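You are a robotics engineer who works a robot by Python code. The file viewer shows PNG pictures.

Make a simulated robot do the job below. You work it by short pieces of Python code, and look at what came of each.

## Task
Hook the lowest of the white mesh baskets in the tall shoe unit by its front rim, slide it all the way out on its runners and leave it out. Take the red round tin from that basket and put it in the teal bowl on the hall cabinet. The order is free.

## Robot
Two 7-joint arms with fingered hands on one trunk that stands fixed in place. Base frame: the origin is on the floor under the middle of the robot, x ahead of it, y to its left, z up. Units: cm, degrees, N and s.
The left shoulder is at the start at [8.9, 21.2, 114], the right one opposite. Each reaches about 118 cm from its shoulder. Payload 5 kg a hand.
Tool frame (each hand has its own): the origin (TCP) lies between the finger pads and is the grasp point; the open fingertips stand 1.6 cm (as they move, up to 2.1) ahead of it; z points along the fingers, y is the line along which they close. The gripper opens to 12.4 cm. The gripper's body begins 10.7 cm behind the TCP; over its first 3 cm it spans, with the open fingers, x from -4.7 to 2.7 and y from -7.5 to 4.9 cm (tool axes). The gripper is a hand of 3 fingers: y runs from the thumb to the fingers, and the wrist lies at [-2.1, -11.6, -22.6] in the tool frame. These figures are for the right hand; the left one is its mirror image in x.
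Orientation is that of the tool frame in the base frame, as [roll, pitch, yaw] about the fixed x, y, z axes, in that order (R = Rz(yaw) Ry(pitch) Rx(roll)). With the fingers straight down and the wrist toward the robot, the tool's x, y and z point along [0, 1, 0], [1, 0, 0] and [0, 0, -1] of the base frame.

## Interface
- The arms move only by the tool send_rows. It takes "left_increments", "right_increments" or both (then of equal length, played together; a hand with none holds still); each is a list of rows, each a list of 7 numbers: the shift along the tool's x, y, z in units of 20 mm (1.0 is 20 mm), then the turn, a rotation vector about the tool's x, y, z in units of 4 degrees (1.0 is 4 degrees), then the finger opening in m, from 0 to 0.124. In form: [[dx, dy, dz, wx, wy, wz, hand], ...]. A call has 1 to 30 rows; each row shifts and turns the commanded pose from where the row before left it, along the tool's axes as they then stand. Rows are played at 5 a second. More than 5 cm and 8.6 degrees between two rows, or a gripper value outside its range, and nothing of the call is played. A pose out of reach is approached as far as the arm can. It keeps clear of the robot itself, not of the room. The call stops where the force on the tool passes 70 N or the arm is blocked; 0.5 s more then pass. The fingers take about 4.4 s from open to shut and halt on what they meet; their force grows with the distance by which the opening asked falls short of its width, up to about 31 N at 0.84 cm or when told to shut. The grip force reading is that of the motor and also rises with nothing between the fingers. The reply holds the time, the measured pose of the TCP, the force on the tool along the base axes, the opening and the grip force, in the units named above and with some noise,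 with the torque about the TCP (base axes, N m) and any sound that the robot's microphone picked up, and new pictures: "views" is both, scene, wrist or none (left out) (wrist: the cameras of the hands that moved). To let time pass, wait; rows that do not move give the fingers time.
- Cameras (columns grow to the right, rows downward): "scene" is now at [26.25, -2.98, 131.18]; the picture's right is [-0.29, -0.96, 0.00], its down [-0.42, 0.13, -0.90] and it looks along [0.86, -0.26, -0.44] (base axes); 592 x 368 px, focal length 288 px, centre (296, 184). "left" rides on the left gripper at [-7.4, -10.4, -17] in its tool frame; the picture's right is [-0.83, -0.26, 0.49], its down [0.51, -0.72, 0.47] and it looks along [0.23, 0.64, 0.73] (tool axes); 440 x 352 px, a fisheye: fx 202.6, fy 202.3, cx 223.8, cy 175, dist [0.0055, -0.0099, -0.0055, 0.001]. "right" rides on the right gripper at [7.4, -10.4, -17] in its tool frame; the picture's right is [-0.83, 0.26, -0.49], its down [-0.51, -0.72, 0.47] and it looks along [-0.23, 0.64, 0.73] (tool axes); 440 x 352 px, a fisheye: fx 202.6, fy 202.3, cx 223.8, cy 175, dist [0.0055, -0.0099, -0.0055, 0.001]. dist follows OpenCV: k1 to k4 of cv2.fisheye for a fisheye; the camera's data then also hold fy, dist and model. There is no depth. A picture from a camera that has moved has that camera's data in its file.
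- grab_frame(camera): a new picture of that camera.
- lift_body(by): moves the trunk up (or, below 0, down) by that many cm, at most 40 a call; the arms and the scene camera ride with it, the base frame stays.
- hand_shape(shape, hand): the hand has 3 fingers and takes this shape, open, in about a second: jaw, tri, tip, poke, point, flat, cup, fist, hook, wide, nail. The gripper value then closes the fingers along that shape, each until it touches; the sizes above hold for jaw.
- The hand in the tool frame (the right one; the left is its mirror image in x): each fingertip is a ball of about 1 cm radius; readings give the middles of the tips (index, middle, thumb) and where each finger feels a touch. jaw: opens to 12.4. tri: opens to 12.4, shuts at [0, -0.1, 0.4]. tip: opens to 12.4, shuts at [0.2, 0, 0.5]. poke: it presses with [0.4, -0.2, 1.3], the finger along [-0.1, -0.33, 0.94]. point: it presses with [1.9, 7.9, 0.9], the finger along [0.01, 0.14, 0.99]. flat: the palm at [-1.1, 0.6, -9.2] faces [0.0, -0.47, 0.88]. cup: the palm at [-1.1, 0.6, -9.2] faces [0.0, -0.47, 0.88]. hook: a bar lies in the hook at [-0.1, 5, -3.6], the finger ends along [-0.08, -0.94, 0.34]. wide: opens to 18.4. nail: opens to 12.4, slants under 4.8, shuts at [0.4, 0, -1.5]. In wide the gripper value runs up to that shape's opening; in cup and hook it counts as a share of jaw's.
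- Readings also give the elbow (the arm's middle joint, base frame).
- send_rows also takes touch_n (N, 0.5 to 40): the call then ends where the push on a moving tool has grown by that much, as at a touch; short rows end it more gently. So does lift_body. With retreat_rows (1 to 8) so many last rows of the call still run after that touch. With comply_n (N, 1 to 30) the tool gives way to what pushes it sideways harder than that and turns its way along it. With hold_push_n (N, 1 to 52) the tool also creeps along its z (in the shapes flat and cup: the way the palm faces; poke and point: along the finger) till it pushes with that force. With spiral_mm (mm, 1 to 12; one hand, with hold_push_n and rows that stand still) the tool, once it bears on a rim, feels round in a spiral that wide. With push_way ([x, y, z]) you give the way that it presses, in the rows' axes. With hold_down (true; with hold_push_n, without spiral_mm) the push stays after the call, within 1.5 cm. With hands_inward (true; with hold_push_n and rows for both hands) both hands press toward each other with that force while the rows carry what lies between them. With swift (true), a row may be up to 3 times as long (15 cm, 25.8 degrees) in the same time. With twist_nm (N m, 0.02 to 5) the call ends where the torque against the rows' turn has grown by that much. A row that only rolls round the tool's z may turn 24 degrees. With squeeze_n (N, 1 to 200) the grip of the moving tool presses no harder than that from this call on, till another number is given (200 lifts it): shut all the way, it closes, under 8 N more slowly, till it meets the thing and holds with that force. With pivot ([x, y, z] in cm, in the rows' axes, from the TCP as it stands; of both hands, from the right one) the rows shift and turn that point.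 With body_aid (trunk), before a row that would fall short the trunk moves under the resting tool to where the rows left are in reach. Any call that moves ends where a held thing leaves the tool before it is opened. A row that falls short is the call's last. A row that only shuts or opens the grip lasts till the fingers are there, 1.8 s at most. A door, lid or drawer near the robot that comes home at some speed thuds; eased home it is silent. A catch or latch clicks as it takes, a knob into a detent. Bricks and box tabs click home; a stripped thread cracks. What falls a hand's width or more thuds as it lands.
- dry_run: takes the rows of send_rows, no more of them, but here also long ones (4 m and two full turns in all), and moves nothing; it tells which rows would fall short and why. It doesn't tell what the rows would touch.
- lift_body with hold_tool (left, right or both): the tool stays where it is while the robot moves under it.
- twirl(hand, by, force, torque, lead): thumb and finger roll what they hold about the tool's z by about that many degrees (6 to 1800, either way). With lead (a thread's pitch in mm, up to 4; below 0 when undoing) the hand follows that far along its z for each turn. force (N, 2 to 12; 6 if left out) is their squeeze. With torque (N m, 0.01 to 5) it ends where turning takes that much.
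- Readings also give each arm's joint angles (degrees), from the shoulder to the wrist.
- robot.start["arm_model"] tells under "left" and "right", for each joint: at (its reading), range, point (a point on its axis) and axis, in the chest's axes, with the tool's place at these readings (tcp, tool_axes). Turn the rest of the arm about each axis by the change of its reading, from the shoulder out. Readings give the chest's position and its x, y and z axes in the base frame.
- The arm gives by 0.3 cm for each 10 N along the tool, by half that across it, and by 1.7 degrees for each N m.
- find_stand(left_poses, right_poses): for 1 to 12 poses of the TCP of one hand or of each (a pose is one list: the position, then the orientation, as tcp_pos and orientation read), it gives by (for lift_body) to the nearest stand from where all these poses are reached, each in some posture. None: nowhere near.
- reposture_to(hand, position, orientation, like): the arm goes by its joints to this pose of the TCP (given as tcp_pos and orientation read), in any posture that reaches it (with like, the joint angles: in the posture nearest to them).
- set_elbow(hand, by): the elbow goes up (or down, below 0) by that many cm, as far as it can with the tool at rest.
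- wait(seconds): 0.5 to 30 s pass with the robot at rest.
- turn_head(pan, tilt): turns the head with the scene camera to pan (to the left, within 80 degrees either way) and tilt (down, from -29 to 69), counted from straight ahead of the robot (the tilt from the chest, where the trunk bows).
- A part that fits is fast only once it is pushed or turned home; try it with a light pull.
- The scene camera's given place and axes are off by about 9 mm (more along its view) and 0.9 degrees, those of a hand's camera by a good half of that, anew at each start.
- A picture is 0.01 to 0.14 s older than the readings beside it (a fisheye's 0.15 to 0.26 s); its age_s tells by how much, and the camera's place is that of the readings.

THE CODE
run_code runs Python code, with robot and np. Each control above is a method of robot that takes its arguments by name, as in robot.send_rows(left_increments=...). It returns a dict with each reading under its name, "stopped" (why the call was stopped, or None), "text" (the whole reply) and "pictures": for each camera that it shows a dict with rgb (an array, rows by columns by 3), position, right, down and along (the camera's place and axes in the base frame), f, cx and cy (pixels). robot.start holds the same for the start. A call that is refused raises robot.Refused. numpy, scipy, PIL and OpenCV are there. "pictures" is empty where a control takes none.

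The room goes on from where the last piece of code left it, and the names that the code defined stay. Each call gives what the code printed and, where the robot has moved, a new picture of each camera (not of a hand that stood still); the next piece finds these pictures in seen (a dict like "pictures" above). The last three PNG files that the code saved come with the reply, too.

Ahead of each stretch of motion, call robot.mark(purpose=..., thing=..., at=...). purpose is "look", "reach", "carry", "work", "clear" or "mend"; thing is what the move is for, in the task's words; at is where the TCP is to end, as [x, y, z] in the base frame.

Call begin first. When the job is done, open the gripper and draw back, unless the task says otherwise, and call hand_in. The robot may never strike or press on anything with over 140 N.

Request:
begin()

```text
The code runs in /workdir/runs/start0.
time: 0.0
left_tcp_pos: [76.39, -11.24, 126.92]
left_orientation: [180.0, 0.0, 90.0]
left_force: [0.5, -0.2, 0.2]
left_ft_torque: [0.01, -0.01, 0.02]
left_width: 12.38
left_gripper_force: 0.1
left_shape: jaw
left_fingertips: [[-0.89, 7.14, 0.46], [1.53, 7.09, 0.53], [-0.01, -7.24, 0.15]]
left_joint angles: [147.6, 15.1, -78.3, 84.8, -103.2, 96.9, -112.3]
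left_elbow: [51.8, 30.26, 133.75]
right_tcp_pos: [30.12, -41.23, 128.0]
right_orientation: [180.0, 0.0, 89.9]
right_force: [0.7, 0.5, 0.7]
right_ft_torque: [0.01, -0.01, 0.0]
right_width: 12.35
right_gripper_force: 0.1
right_shape: jaw
right_fingertips: [[1.0, 7.13, 0.34], [-1.62, 7.17, 0.54], [-0.02, -7.1, 0.17]]
right_joint angles: [105.9, 116.2, -11.9, 132.5, -56.8, 93.6, -147.2]
right_elbow: [-9.28, -64.35, 123.54]
trunk travel left (down, up): [-33.2, 23.2]
chest position: [7.23, -0.03, 115.07]
chest axes: [[0.8342, -0.0002, -0.5515], [0.0002, 1.0, 0.0], [0.5515, -0.0001, 0.8342]]
head pan, tilt: [-16.7, 26.0]
at 0 s; pictures: scene, right, left
```

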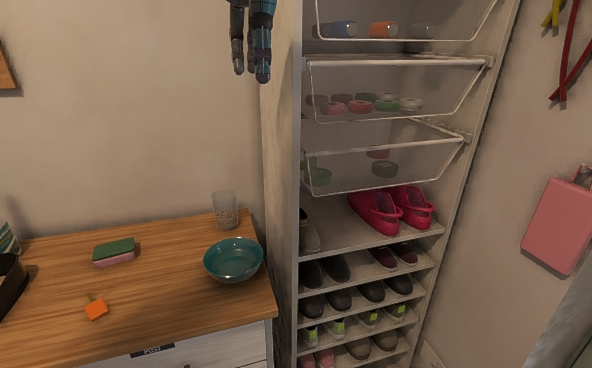

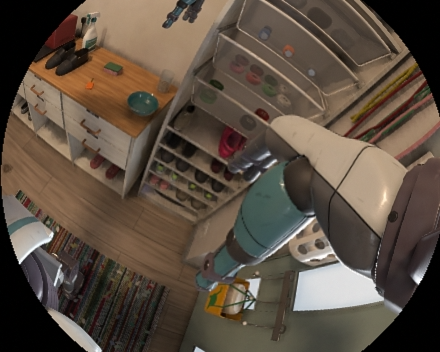

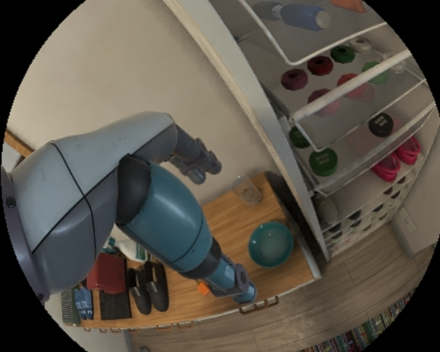

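```python
import numpy as np, cv2, json
from PIL import Image
S=robot.start
print(S.keys())
for k,p in S['pictures'].items():
    print(k,{a:b for a,b in p.items() if a!='rgb'})
print(S['arm_model'])
def save(p,name,box=None,s=3,gam=1.0):
    im=p['rgb'] if isinstance(p,dict) else p
    if box: im=im[box[1]:box[3],box[0]:box[2]]
    im=(255*(np.asarray(im)/255.)**gam).clip(0,255).astype(np.uint8)
    im=cv2.resize(im,None,fx=s,fy=s,interpolation=cv2.INTER_CUBIC)
    Image.fromarray(im).save(name)
save(S['pictures']['scene'],'a.png',(280,30,510,250),5,0.7)
save(S['pictures']['left'],'b.png',(220,0,440,300),4,0.7)
save(S['pictures']['right'],'c.png',(100,0,400,230),4,0.7)
```

```text
dict_keys(['stopped', 'text', 'time', 'left_tcp_pos', 'left_orientation', 'left_force', 'left_ft_torque', 'left_width', 'left_gripper_force', 'left_shape', 'left_fingertips', 'left_joint angles', 'left_elbow', 'right_tcp_pos', 'right_orientation', 'right_force', 'right_ft_torque', 'right_width', 'right_gripper_force', 'right_shape', 'right_fingertips', 'right_joint angles', 'right_elbow', 'trunk travel left (down, up)', 'chest position', 'chest axes', 'head pan, tilt', 'pictures', 'arm_model'])
scene {'position': array([ 26.25,  -2.98, 131.18]), 'right': array([-0.2882, -0.9576,  0.    ]), 'down': array([-0.4202,  0.1265, -0.8986]), 'along': array([ 0.8604, -0.259 , -0.4388]), 'f': 288.4, 'cx': 296.0, 'cy': 184.0, 'age_s': 0.021}
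right {'position': array([ 19.79, -33.66, 145.05]), 'right': array([ 0.2608, -0.8303,  0.4926]), 'down': array([-0.7218, -0.5065, -0.4717]), 'along': array([ 0.6411, -0.2324, -0.7314]), 'f': 202.6, 'cx': 223.8, 'cy': 175.0, 'fy': 202.3, 'dist': array([ 0.0055, -0.0099, -0.0055,  0.001 ]), 'model': 'fisheye', 'age_s': 0.198}
left {'position': array([ 66.03, -18.74, 144.05]), 'right': array([-0.2618, -0.8304, -0.4918]), 'down': array([-0.7222,  0.5066, -0.471 ]), 'along': array([ 0.6403,  0.2319, -0.7324]), 'f': 202.6, 'cx': 223.8, 'cy': 175.0, 'fy': 202.3, 'dist': array([ 0.0055, -0.0099, -0.0055,  0.001 ]), 'model': 'fisheye', 'age_s': 0.181}
{'left': {'at': [147.56, 15.08, -78.34, 84.79, -103.24, 96.88, -112.35], 'range': [[-66.0, 170.0], [-23.0, 147.0], [-147.0, 147.0], [2.0, 144.0], [-164.0, 164.0], [-115.0, 115.0], [-172.0, 172.0]], 'point': [[2.0, 12.79, 0.0], [2.0, 21.17, 0.0], [9.43, 24.91, 11.69], [26.66, 30.23, 40.14], [28.71, 18.49, 48.55], [29.11, -9.08, 60.45], [34.29, -9.08, 58.61]], 'axis': [[0.0, -1.0, 0.0], [-0.8439, 0.0, 0.5365], [-0.518, -0.2602, -0.8149], [0.8547, -0.1951, -0.481], [-0.0134, 0.9181, -0.3962], [0.3094, 0.3806, 0.8715], [-0.9424, 0.0001, 0.3345]], 'slides': [False, False, False, False, False, False, False], 'tcp': [51.2, -11.22, 48.02], 'tool_axes': [[0.0, 1.0, -0.0004], [0.8343, 0.0002, 0.5513], [0.5513, -0.0003, -0.8343]]}, 'right': {'at': [105.91, 116.19, -11.92, 132.53, -56.83, 93.64, -147.24], 'range': [[-66.0, 170.0], [-23.0, 147.0], [-147.0, 147.0], [2.0, 144.0], [-164.0, 164.0], [-115.0, 115.0], [-172.0, 172.0]], 'point': [[2.0, -12.8, 0.0], [2.0, -21.17, 0.0], [-4.09, -34.05, -1.74], [-18.63, -64.43, -2.23], [-16.86, -59.4, 11.34], [-10.23, -43.2, 35.74], [-5.05, -43.21, 33.91]], 'axis': [[0.0, -1.0, 0.0], [0.2742, 0.0, -0.9617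], [-0.4245, -0.8973, -0.121], [-0.9009, 0.4319, -0.0421], [0.2206, 0.5394, 0.8126], [-0.1801, 0.8413, -0.5096], [0.9427, -0.0003, -0.3337]], 'slides': [False, False, False, False, False, False, False], 'tcp': [11.87, -41.07, 23.33], 'tool_axes': [[0.0005, 1.0, 0.0005], [0.8338, -0.0007, 0.552], [0.552, 0.0001, -0.8338]]}}
at 0 s; pictures: a.png, b.png, c.png
```

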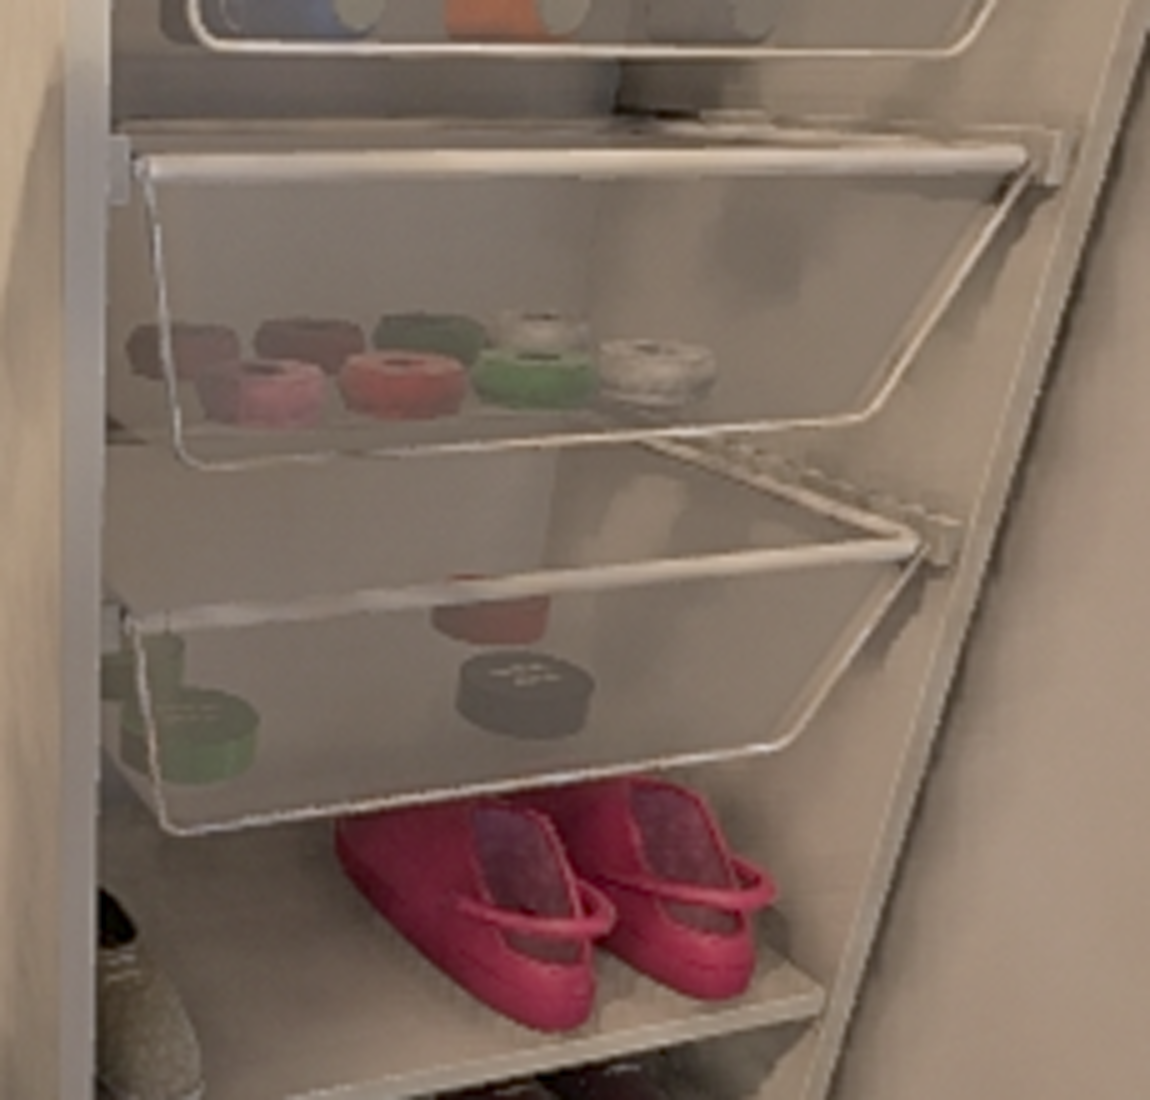

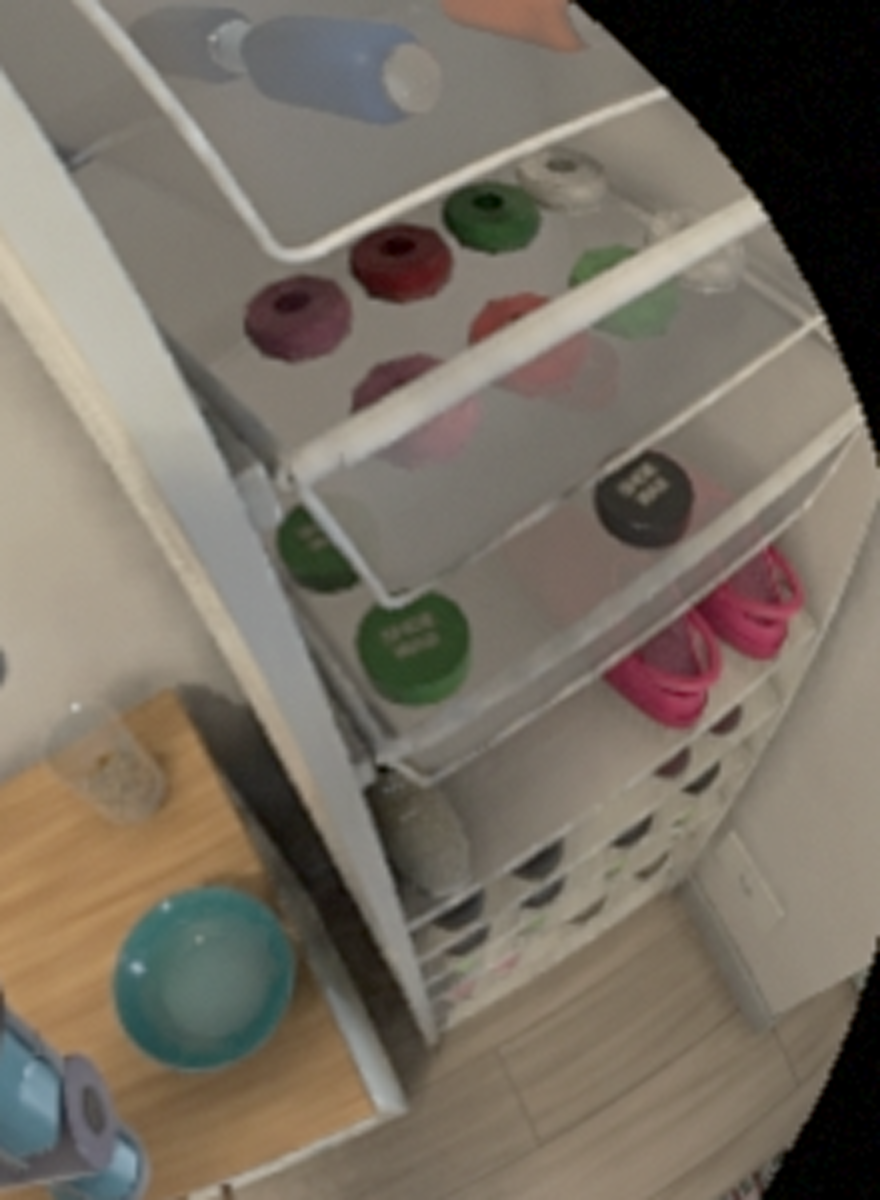

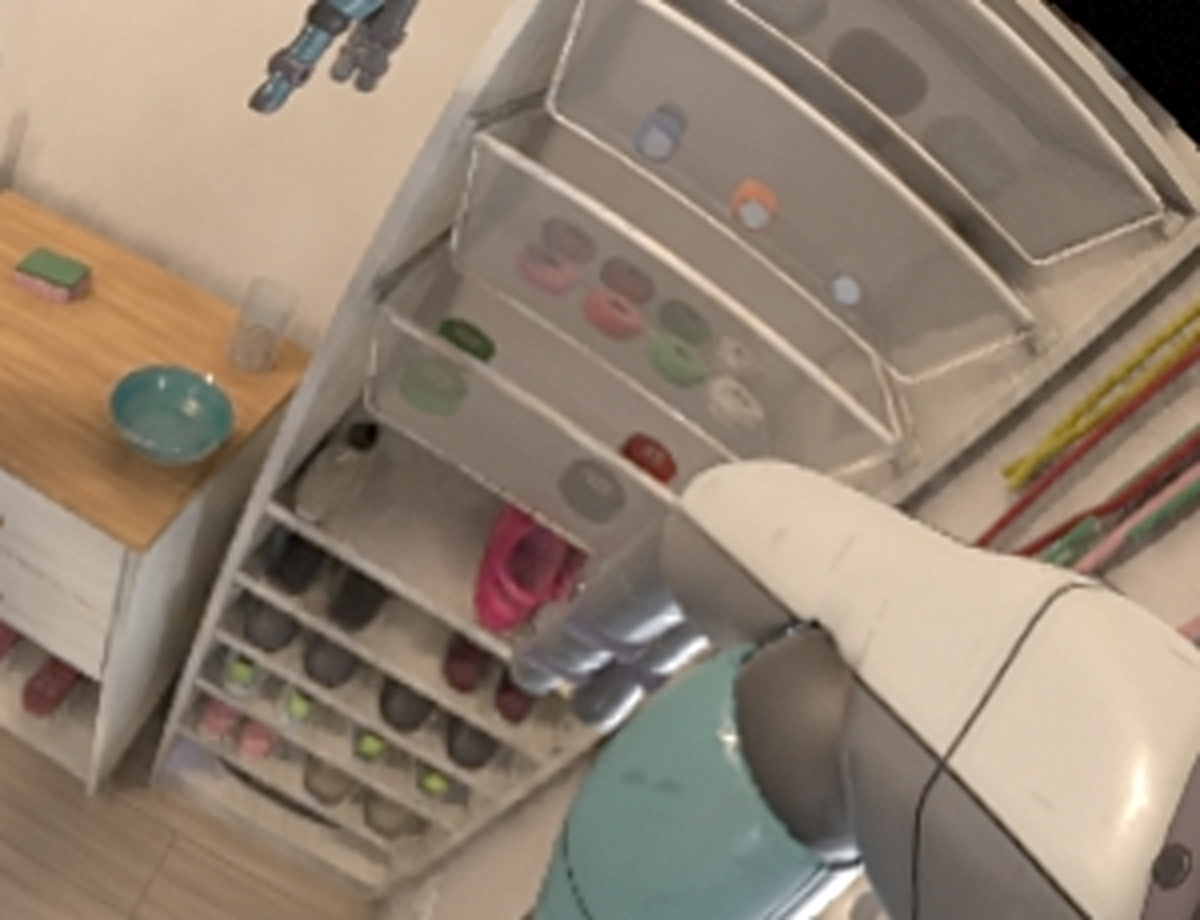

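```python
from scipy.spatial.transform import Rotation as Rot
from scipy.optimize import least_squares
np.set_printoptions(precision=2,suppress=True,linewidth=150)
def camR(p): return np.array([p['right'],p['down'],p['along']]).T
def ray(p,u,v):
    x=(u-p['cx'])/p['f']; y=(v-p['cy'])/p.get('fy',p['f'])
    if p.get('model')=='fisheye':
        td=np.hypot(x,y); t=td; k=p['dist']
        for _ in range(30): t=td/(1+k[0]*t**2+k[1]*t**4+k[2]*t**6+k[3]*t**8)
        d=np.array([x/td*np.sin(t),y/td*np.sin(t),np.cos(t)])
    else: d=np.array([x,y,1.]); d/=np.linalg.norm(d)
    return np.array(p['position'],float),camR(p)@d
def proj(p,P):
    c=camR(p).T@(np.array(P,float)-p['position'])
    if p.get('model')=='fisheye':
        r=np.hypot(c[0],c[1]); t=np.arctan2(r,c[2]); k=p['dist']
        td=t*(1+k[0]*t**2+k[1]*t**4+k[2]*t**6+k[3]*t**8)
        return np.array([p['cx']+p['f']*td*c[0]/r,p['cy']+p['fy']*td*c[1]/r])
    return np.array([p['cx']+p['f']*c[0]/c[2],p['cy']+p['f']*c[1]/c[2]])
def tri(obs):
    A=np.zeros((3,3));b=np.zeros(3)
    for p,uv in obs:
        o,d=ray(p,*uv);M=np.eye(3)-np.outer(d,d);A+=M;b+=M@o
    P=np.linalg.solve(A,b)
    r=least_squares(lambda P:np.concatenate([proj(p,P)-uv for p,uv in obs]),P)
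    return r.x,r.fun
def onz(p,uv,z):
    o,d=ray(p,*uv); return o+d*(z-o[2])/d[2]
def avg(cam,n=6):
    ps=[robot.grab_frame(camera=cam)['pictures'][cam] for _ in range(n)]
    p=dict(ps[-1]); p['rgb']=np.mean([q['rgb'] for q in ps],0).astype(np.uint8); return p
P0=S['pictures'];sc,lc,rc=P0['scene'],P0['left'],P0['right']
fs=lambda x,y:(sc,np.array([280+x/5,30+y/5]))
fl=lambda x,y:(lc,np.array([220+x/4,y/4]))
fr=lambda x,y:(rc,np.array([100+x/4,y/4]))
F={'rimL':[fs(128,622),fl(385,757),fr(385,312)],
'rimR':[fs(918,545),fl(865,415)],
'botL':[fs(172,830),fl(428,783),fr(368,407)],
'botR':[fs(783,745),fl(808,505)],
'rim2L':[fs(143,168),fl(288,475),fr(480,137)],
'rim2R':[fs(1028,155),fr(895,440)],
'bot2L':[fs(195,465),fl(393,602),fr(455,260)],
'bot3L':[fs(208,45),fl(285,255),fr(552,110)],
'black':[fs(525,675),fl(643,485),fr(595,482)],
'green':[fs(190,712),fl(413,637),fr(436,375)],
'red':[fs(490,592),fr(650,450)],
'bowl':[(sc,np.array([233,257.])),fl(205,978),fr(172,410)],
'cabcorner':[(sc,np.array([278,312.])),fl(378,1112),fr(140,548)],
}
for k,o in F.items(): print(k,*tri(o))
```

```text
rimL [ 82.12 -23.01 109.32] [ 4.52  0.39 -3.14 -0.26 -2.13 -0.53]
rimR [ 80.76 -62.76 109.61] [-0.85  0.51  1.34 -0.64]
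botL [ 84.47 -25.95  97.55] [ 2.86 -0.39 -2.56 -0.13 -1.58  0.61]
botR [ 84.27 -61.81  97.63] [ 2.44 -1.04 -3.4   1.31]
rim2L [ 82.41 -23.14 127.58] [ 3.71  0.52 -2.22  0.68  0.41 -0.27]
rim2R [ 81.52 -64.04 127.77] [-0.44 -0.98 -0.68  1.51]
bot2L [ 84.86 -26.36 115.55] [ 2.05 -0.63 -1.72  0.27 -0.69  1.22]
bot3L [ 85.45 -26.55 131.95] [ 2.4  -0.23 -1.55  1.21  1.51  0.06]
black [ 91.97 -50.06 100.23] [ 2.59 -1.17 -2.96  1.11 -0.34  0.76]
green [ 92.17 -29.83 100.15] [ 3.06 -0.38 -2.85  0.36 -0.89  0.71]
red [106.61 -55.8   99.62] [-0.2  -0.45 -0.26  0.69]
bowl [85.52 -5.14 82.51] [ 3.62  0.41 -3.66 -0.77 -2.91  0.01]
cabcorner [ 70.09 -12.73  77.98] [ 3.06 -0.31 -3.87 -0.59 -2.24  0.8 ]
at 0 s; pictures: none, as the robot has not moved
```

```python
sc,lc,rc=avg('scene',10),avg('left',10),avg('right',10)
def grid(p,name,box,s=8,gam=0.7,pts=None,step=10):
    im=p['rgb'][box[1]:box[3],box[0]:box[2]]
    im=(255*(im/255.)**gam).clip(0,255).astype(np.uint8)
    im=cv2.resize(im,None,fx=s,fy=s,interpolation=cv2.INTER_CUBIC).copy()
    for u in range((box[0]+step-1)//step*step,box[2],step):
        x=int((u-box[0])*s); cv2.line(im,(x,0),(x,8),(255,255,0),1); cv2.putText(im,str(u),(x+2,20),0,0.4,(255,255,0),1)
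    for v in range((box[1]+step-1)//step*step,box[3],step):
        y=int((v-box[1])*s); cv2.line(im,(0,y),(8,y),(255,255,0),1); cv2.putText(im,str(v),(10,y+4),0,0.4,(255,255,0),1)
    if pts is not None:
        for P in pts:
            u,v=proj(p,P); cv2.circle(im,(int((u-box[0])*s),int((v-box[1])*s)),3,(0,255,0),1)
    Image.fromarray(im).save(name)
def pose(r,h): return np.array(r[h+'_tcp_pos'],float),Rot.from_euler('xyz',r[h+'_orientation'],degrees=True).as_matrix()
pl,Rl=pose(S,'left'); tipsL=[pl+Rl@np.array(t) for t in S['left_fingertips']]
pr,Rr=pose(S,'right'); tipsR=[pr+Rr@np.array(t) for t in S['right_fingertips']]
grid(sc,'a.png',(200,0,350,210),6,pts=tipsL)
grid(rc,'b.png',(110,0,300,300),4,pts=tipsL+tipsR)
grid(lc,'c.png',(160,100,380,320),5,pts=tipsL)
print(sc['position'],lc['position'],rc['position'])
```

```text
[ 26.25  -2.98 131.18] [ 66.03 -18.74 144.05] [ 19.79 -33.66 145.05]
at 0 s; pictures: a.png, b.png, c.png
```

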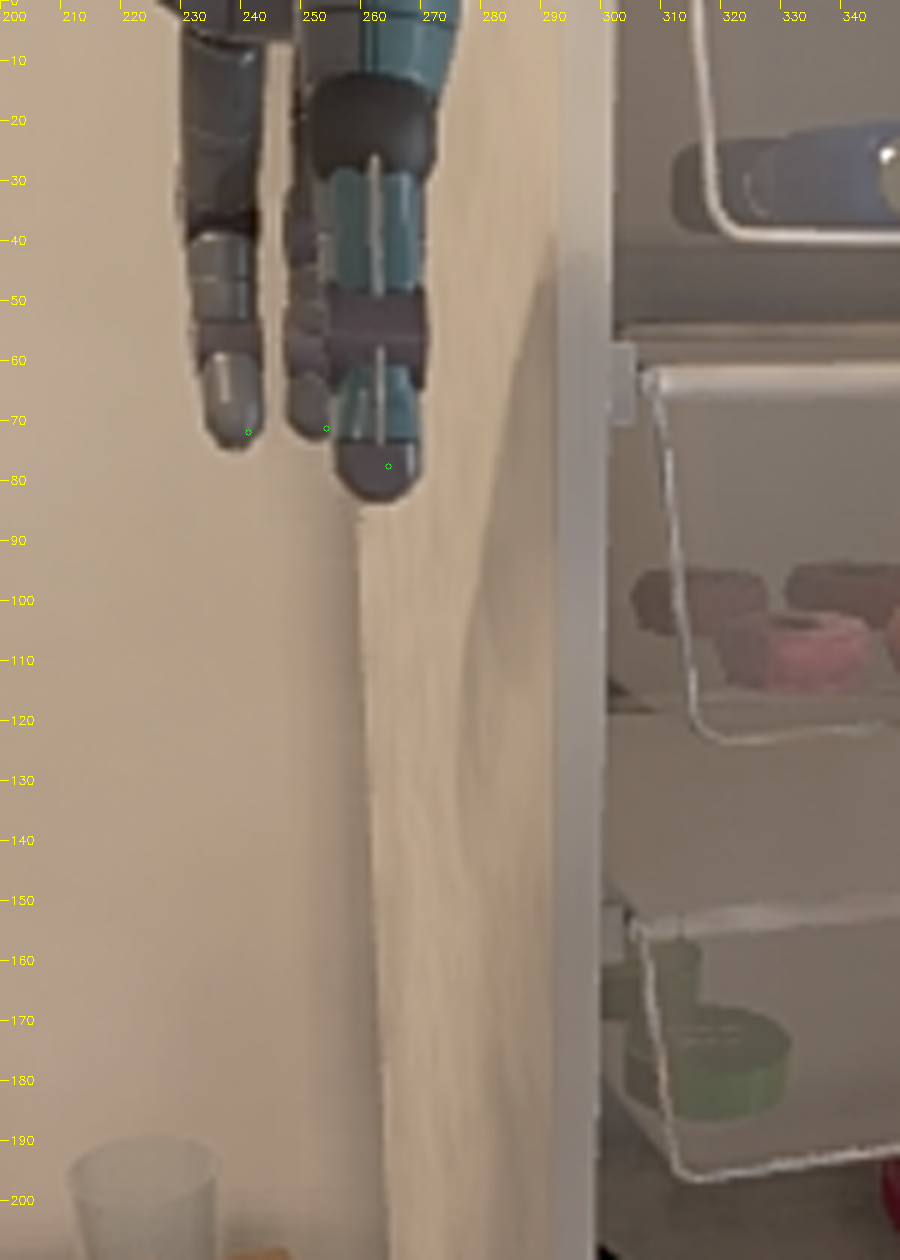

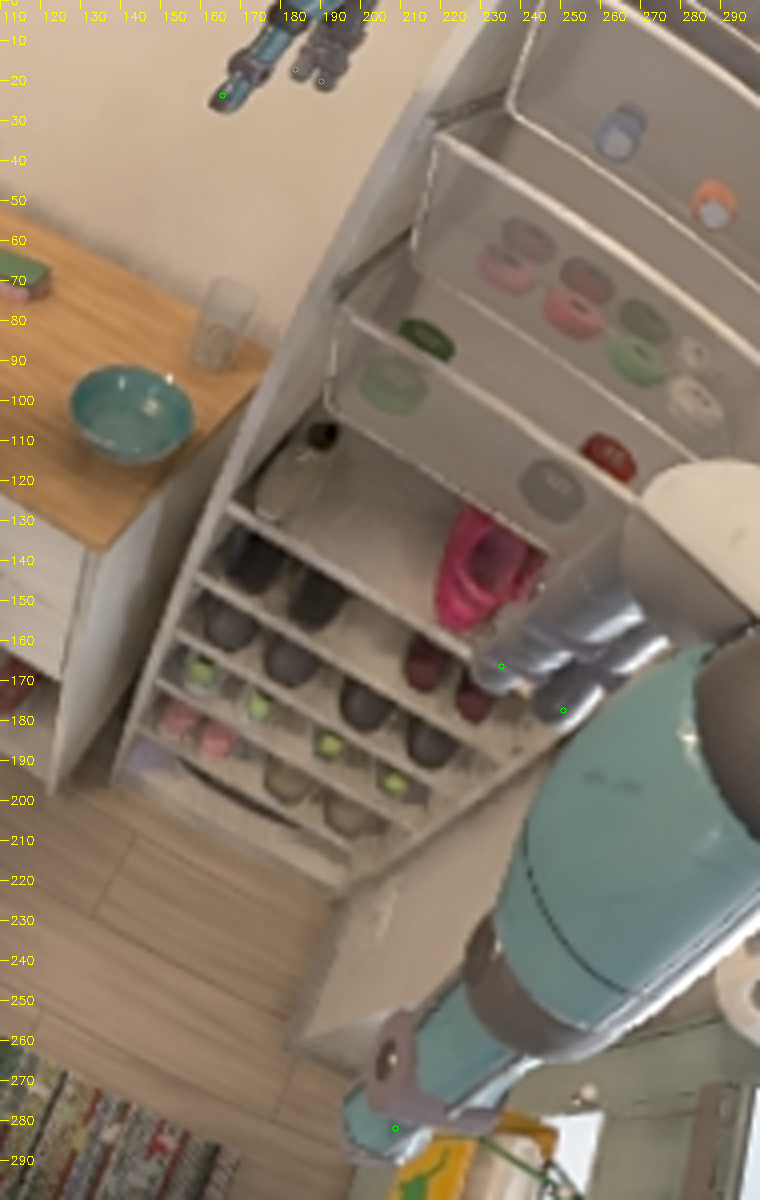

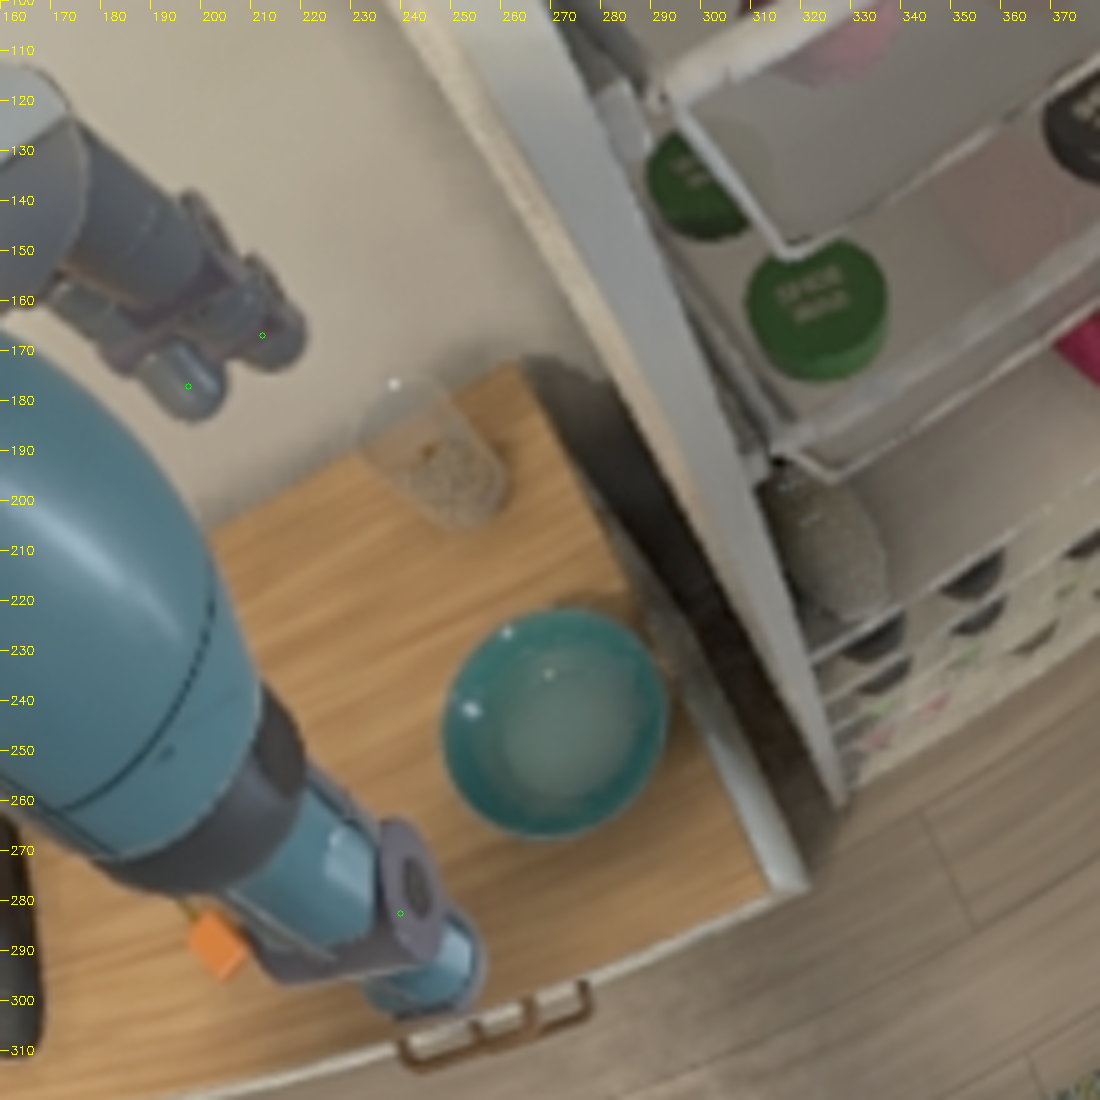

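```python
grid(sc,'a.png',(350,30,510,260),5)
grid(sc,'b.png',(70,180,330,368),4)
grid(lc,'c.png',(330,30,440,270),5)
```

```text
at 0 s; pictures: a.png, b.png, c.png
```

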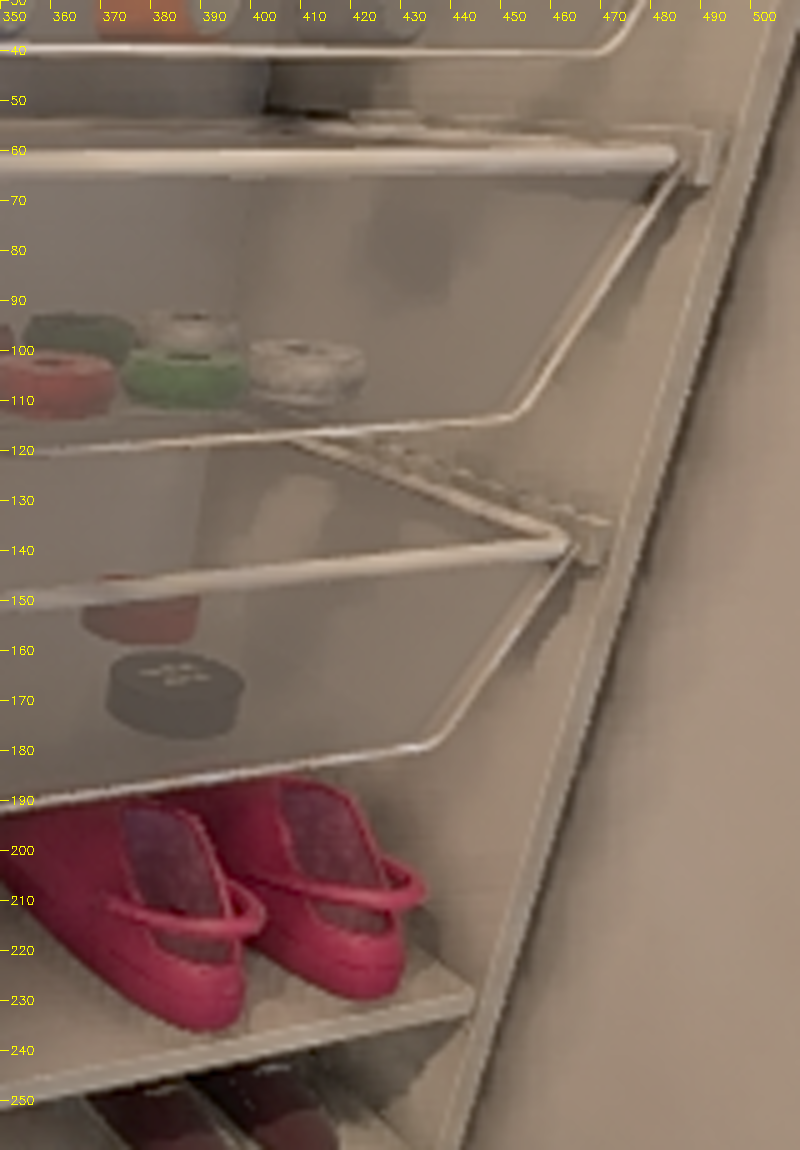

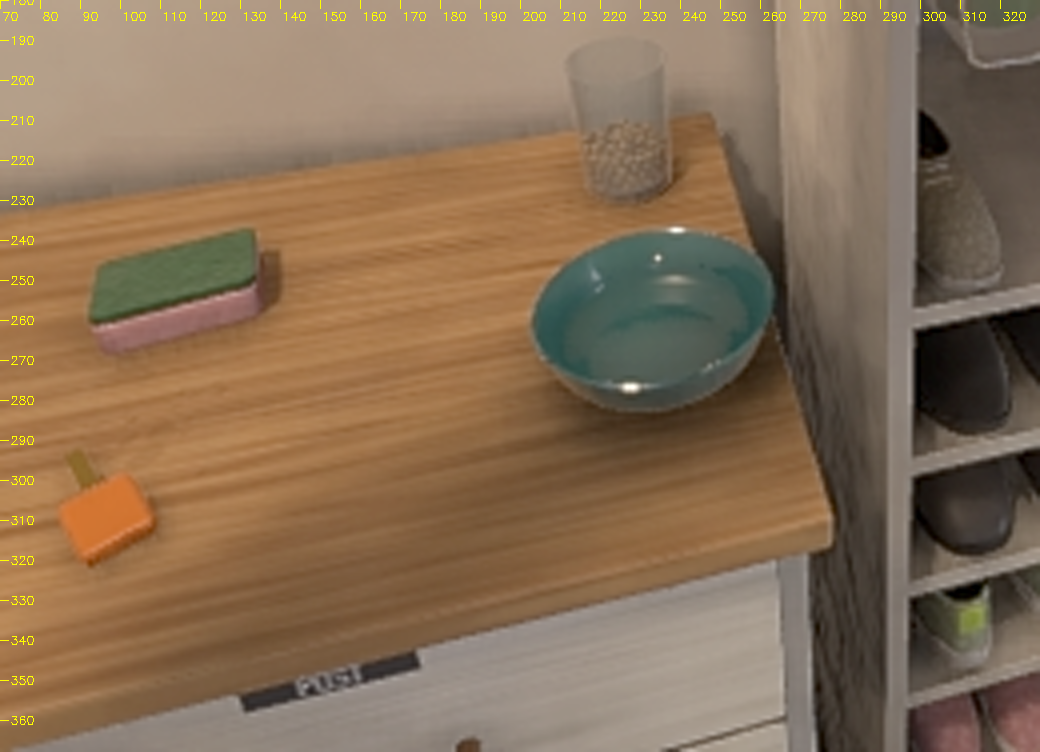

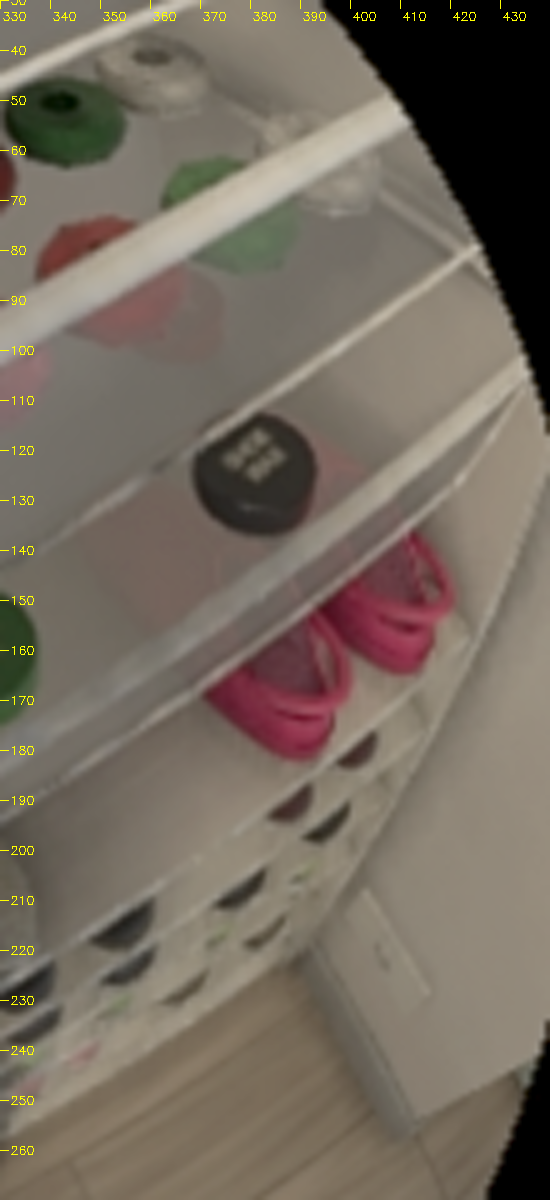

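```python
grid(rc,'a.png',(0,0,440,352),3,step=20)
grid(sc,'b.png',(0,0,592,368),2,step=20)
grid(rc,'c.png',(250,0,420,150),6)
```

```text
at 0 s; pictures: a.png, b.png, c.png
```

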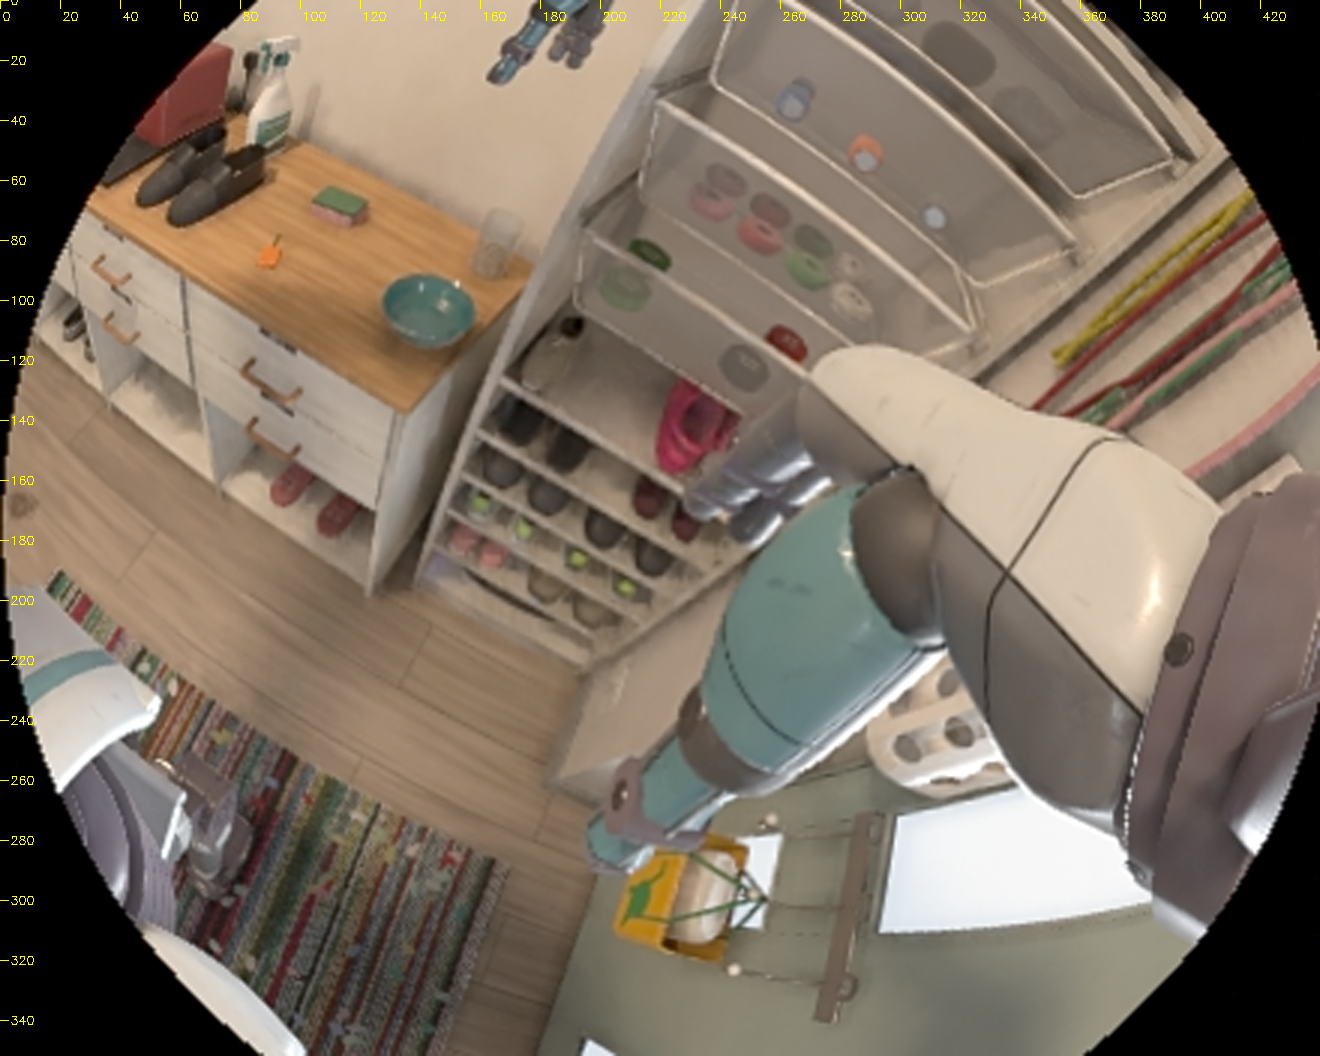

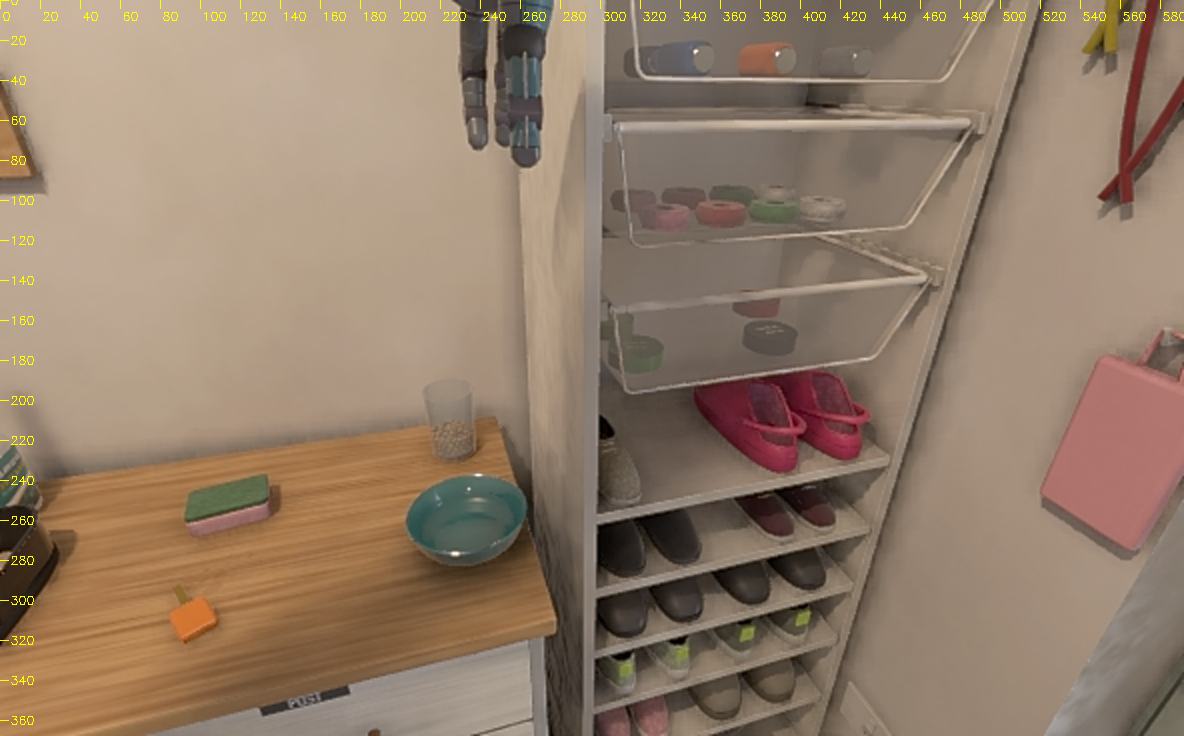

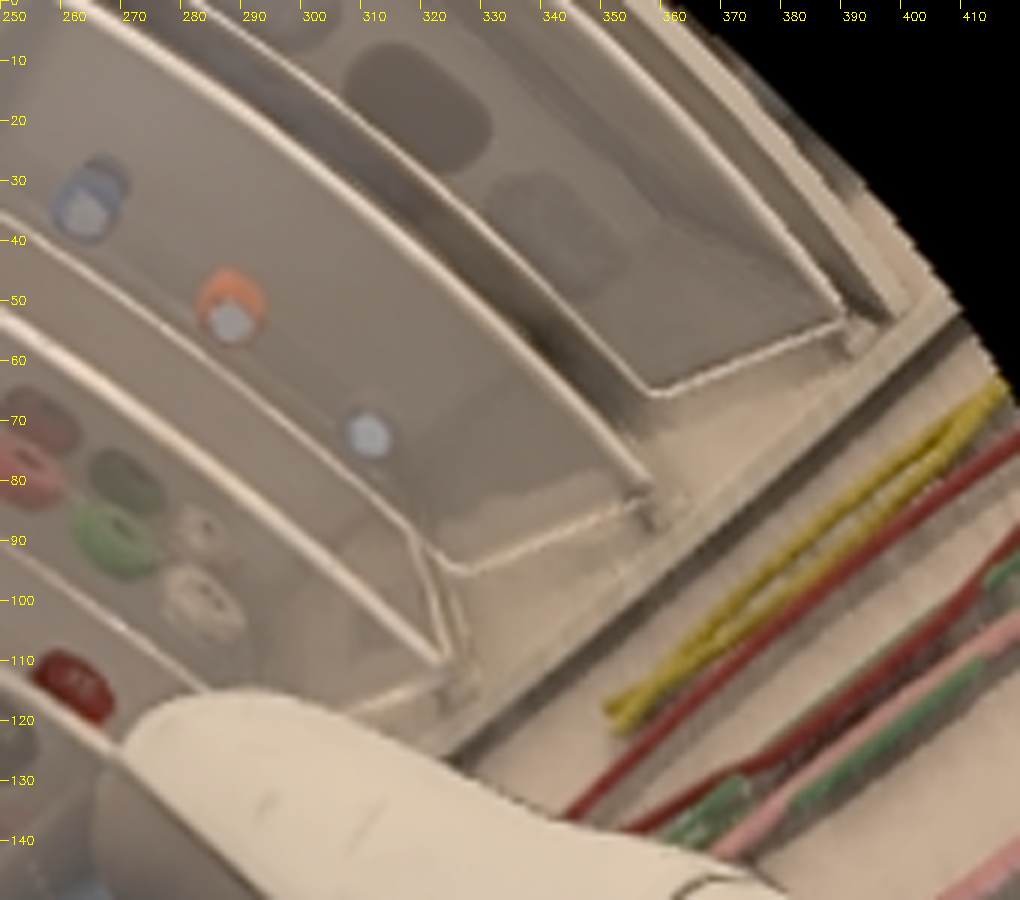

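```python
cams={'s':sc,'l':lc,'r':rc}
def pt(box,s,x,y): return (box[0]+x/s,box[1]+y/s)
sA=lambda x,y:pt((200,0),6,x,y); sB=lambda x,y:pt((350,30),5,x,y); sC=lambda x,y:pt((70,180),4,x,y); sD=lambda x,y:pt((0,0),2,x,y)
rA=lambda x,y:pt((110,0),4,x,y); rB=lambda x,y:pt((0,0),3,x,y); rC=lambda x,y:pt((250,0),6,x,y)
lA=lambda x,y:pt((160,100),5,x,y); lB=lambda x,y:pt((330,30),5,x,y); l0=lambda x,y:pt((220,0),4,x,y)
OB={'rimL':{'s':sA(637,928),'l':lA(783,445),'r':rA(343,311)},
'rimR':{'s':sB(566,545),'l':lB(530,365)},
'botL':{'s':sA(685,1175),'l':lA(833,477),'r':rA(330,407)},
'botR':{'s':sB(432,745),'l':lB(458,483)},
'rim2L':{'s':sA(655,381),'l':lA(665,95),'r':rA(440,137)},
'rim2R':{'s':sB(675,157),'r':rC(445,662)},
'bot2L':{'s':sA(705,736),'l':lA(793,253),'r':rA(415,260)},
'bot3L':{'s':sA(725,230),'l':l0(287,255),'r':rA(512,108)},
'bot3R':{'s':sB(610,50),'r':rC(458,570)},
'black':{'s':sB(176,675),'l':lB(254,456),'r':rA(557,483)},
'green':{'s':sA(705,1037),'l':lA(815,295),'r':rA(396,376)},
'red':{'s':sB(141,593),'r':rC(80,682)},
'bowl':{'s':sC(653,308),'l':lA(555,724),'r':rA(132,409)},
'cabFR':{'s':sC(833,516),'l':lA(772,893),'r':rA(102,550)},
'cabBR':{'s':sC(710,113),'l':lA(518,360),'r':rA(272,353)},
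'orange':{'s':sC(106,513),'l':lA(217,943),'r':rB(269,257)},
'sponge':{'s':sC(175,273),'r':rB(341,201)},
'capB':{'s':sD(700,58),'l':l0(412,77),'r':rC(85,215)},
'capO':{'s':sD(785,60),'r':rC(231,322)},
'ringG':{'s':sB(77,317),'l':lB(60,102),'r':rC(130,472)},
'ringW':{'s':sB(188,317),'l':lB(152,58),'r':rC(205,527)},
'shelfR':{'s':sB(473,990),'l':lB(470,638)},
'wallfoot':{'l':lB(400,1142),'r':rB(540,785)},
}
KN=[(tipsL[0],{'s':sA(312,412),'r':rA(323,80),'l':lA(272,335)},1),
(tipsL[1],{'s':sA(235,420),'r':rA(299,69),'l':lA(191,385)},1),
(tipsL[2],{'s':sA(378,460),'r':rA(223,98),'l':lA(425,960)},1),
(tipsR[0],{'r':rA(499,668)},1),(tipsR[1],{'r':rA(562,705)},1),(tipsR[2],{'r':rA(388,1120)},1)]
def adj(p,d):
    q=dict(p); R=camR(p); Rn=R@Rot.from_rotvec(np.radians(d[3:])).as_matrix()
    q['position']=np.array(p['position'])+R@d[:3]; q['right'],q['down'],q['along']=Rn.T; return q
names=list(OB); X0=np.array([tri([(cams[c],np.array(uv)) for c,uv in OB[n].items()])[0] for n in names])
def res(x):
    D={c:x[6*i:6*i+6] for i,c in enumerate('slr')}; C={c:adj(cams[c],D[c]) for c in D}
    X=dict(zip(names,x[18:].reshape(-1,3))); r=[]
    for n in names:
        for c,uv in OB[n].items(): r+=list((proj(C[c],X[n])-uv)/0.7)
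    for P,o,w in KN:
        for c,uv in o.items():
            dist=np.linalg.norm(P-C[c]['position']); r+=list((proj(C[c],P)-uv)/(0.7+C[c]['f']*0.12/dist))
    r+=list(D['s']/[.55,.55,.8,.55,.55,.55])+list(D['l']/.32)+list(D['r']/.32)
    for a,b in [('rimL','rimR'),('botL','botR'),('rim2L','rim2R'),('bot3L','bot3R'),('black','green'),('cabFR','cabBR')]: r.append((X[a][2]-X[b][2])/0.2)
    for a,b in [('rimL','rim2L'),('rimR','rim2R'),('botL','bot2L'),('botL','bot3L'),('botR','bot3R')]: r+=list((X[a][:2]-X[b][:2])/0.3)
    r.append(X['wallfoot'][2]/3)
    return np.array(r)
sol=least_squares(res,np.r_[np.zeros(18),X0.ravel()],loss='soft_l1')
DC={c:sol.x[6*i:6*i+6] for i,c in enumerate(['scene','left','right'])}; print(DC, np.sqrt(np.mean(sol.fun**2)))
X=dict(zip(names,sol.x[18:].reshape(-1,3)))
for n in X: print(n,X[n])
sc0,lc0,rc0=adj(sc,DC['scene']),adj(lc,DC['left']),adj(rc,DC['right'])
print('leash',tri([(sc0,np.array(sD(1098,52))),(rc0,np.array(rC(614,722)))]))
def ony(p,uv,y):
    o,d=ray(p,*uv); return o+d*(y-o[1])/d[1]
for uv in [sD(1043,495),sD(1135,550),sD(1103,355),sD(1168,335),sD(1110,200),sD(1050,730),sD(1184,510)]: print(ony(sc0,uv,-68))
print('right rim',onz(sc0,sB(300,440),X['rimR'][2]))
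print('bowl edges',[onz(lc0,lA(*u),X['bowl'][2]) for u in [(442,735),(668,712),(565,608),(545,840)]])
print('green edges',[onz(lc0,lA(*u),X['green'][2]) for u in [(746,310),(886,290)]],[onz(sc0,sB(*u),X['black'][2]) for u in [(108,675),(244,683),(83,598),(200,600)]])
```

```text
{'scene': array([ 0.3 , -0.33,  0.89, -0.28,  0.16, -0.52]), 'left': array([-0.1 , -0.05,  1.32,  0.12, -0.51, -0.1 ]), 'right': array([ 0.24,  0.03, -0.26, -0.12, -0.53,  0.06])} 0.9342221940212386
rimL [ 82.67 -22.86 109.1 ]
rimR [ 81.76 -63.81 109.13]
botL [ 85.38 -25.91  97.13]
botR [ 85.06 -61.91  97.18]
rim2L [ 82.63 -22.79 127.38]
rim2R [ 81.79 -63.92 127.51]
bot2L [ 85.41 -25.97 115.32]
bot3L [ 85.52 -25.96 131.72]
bot3R [ 84.95 -61.95 131.74]
black [ 92.91 -50.22  99.59]
green [ 93.06 -29.68  99.57]
red [106.1  -55.92  99.52]
bowl [85.87 -5.29 82.4 ]
cabFR [ 70.43 -13.05  78.69]
cabBR [114.67 -12.65  78.71]
orange [81.4  24.66 78.98]
sponge [102.35  26.03  79.29]
capB [ 88.91 -34.01 133.49]
capO [ 88.8  -43.81 133.46]
ringG [103.27 -47.33 117.84]
ringW [103.31 -54.41 117.73]
shelfR [ 81.51 -65.71  82.51]
wallfoot [ 50.85 -68.79   5.11]
leash (array([ 74.41, -69.28, 134.25]), array([-0.03, -0.08, -0.06,  0.12]))
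[ 62.39 -68.    89.6 ]
[ 53. -68.  90.]
[ 62.59 -68.   107.05]
[ 58.42 -68.   110.95]
[ 67.45 -68.   121.4 ]
[ 51.69 -68.    63.13]
[ 51.37 -68.    96.37]
right rim [105.94 -66.03 109.13]
bowl edges [array([88.44,  1.81, 82.4 ]), array([ 83.12, -12.14,  82.4 ]), array([92.56, -8.94, 82.4 ]), array([79.13, -2.16, 82.4 ])]
green edges [array([ 94.44, -26.38,  99.57]), array([ 91.13, -32.84,  99.57])] [array([ 93.94, -46.45,  99.59]), array([ 90.83, -53.32,  99.59]), array([106.11, -51.62,  99.59]), array([103.75, -58.85,  99.59])]
at 0 s; pictures: none, as the robot has not moved
```

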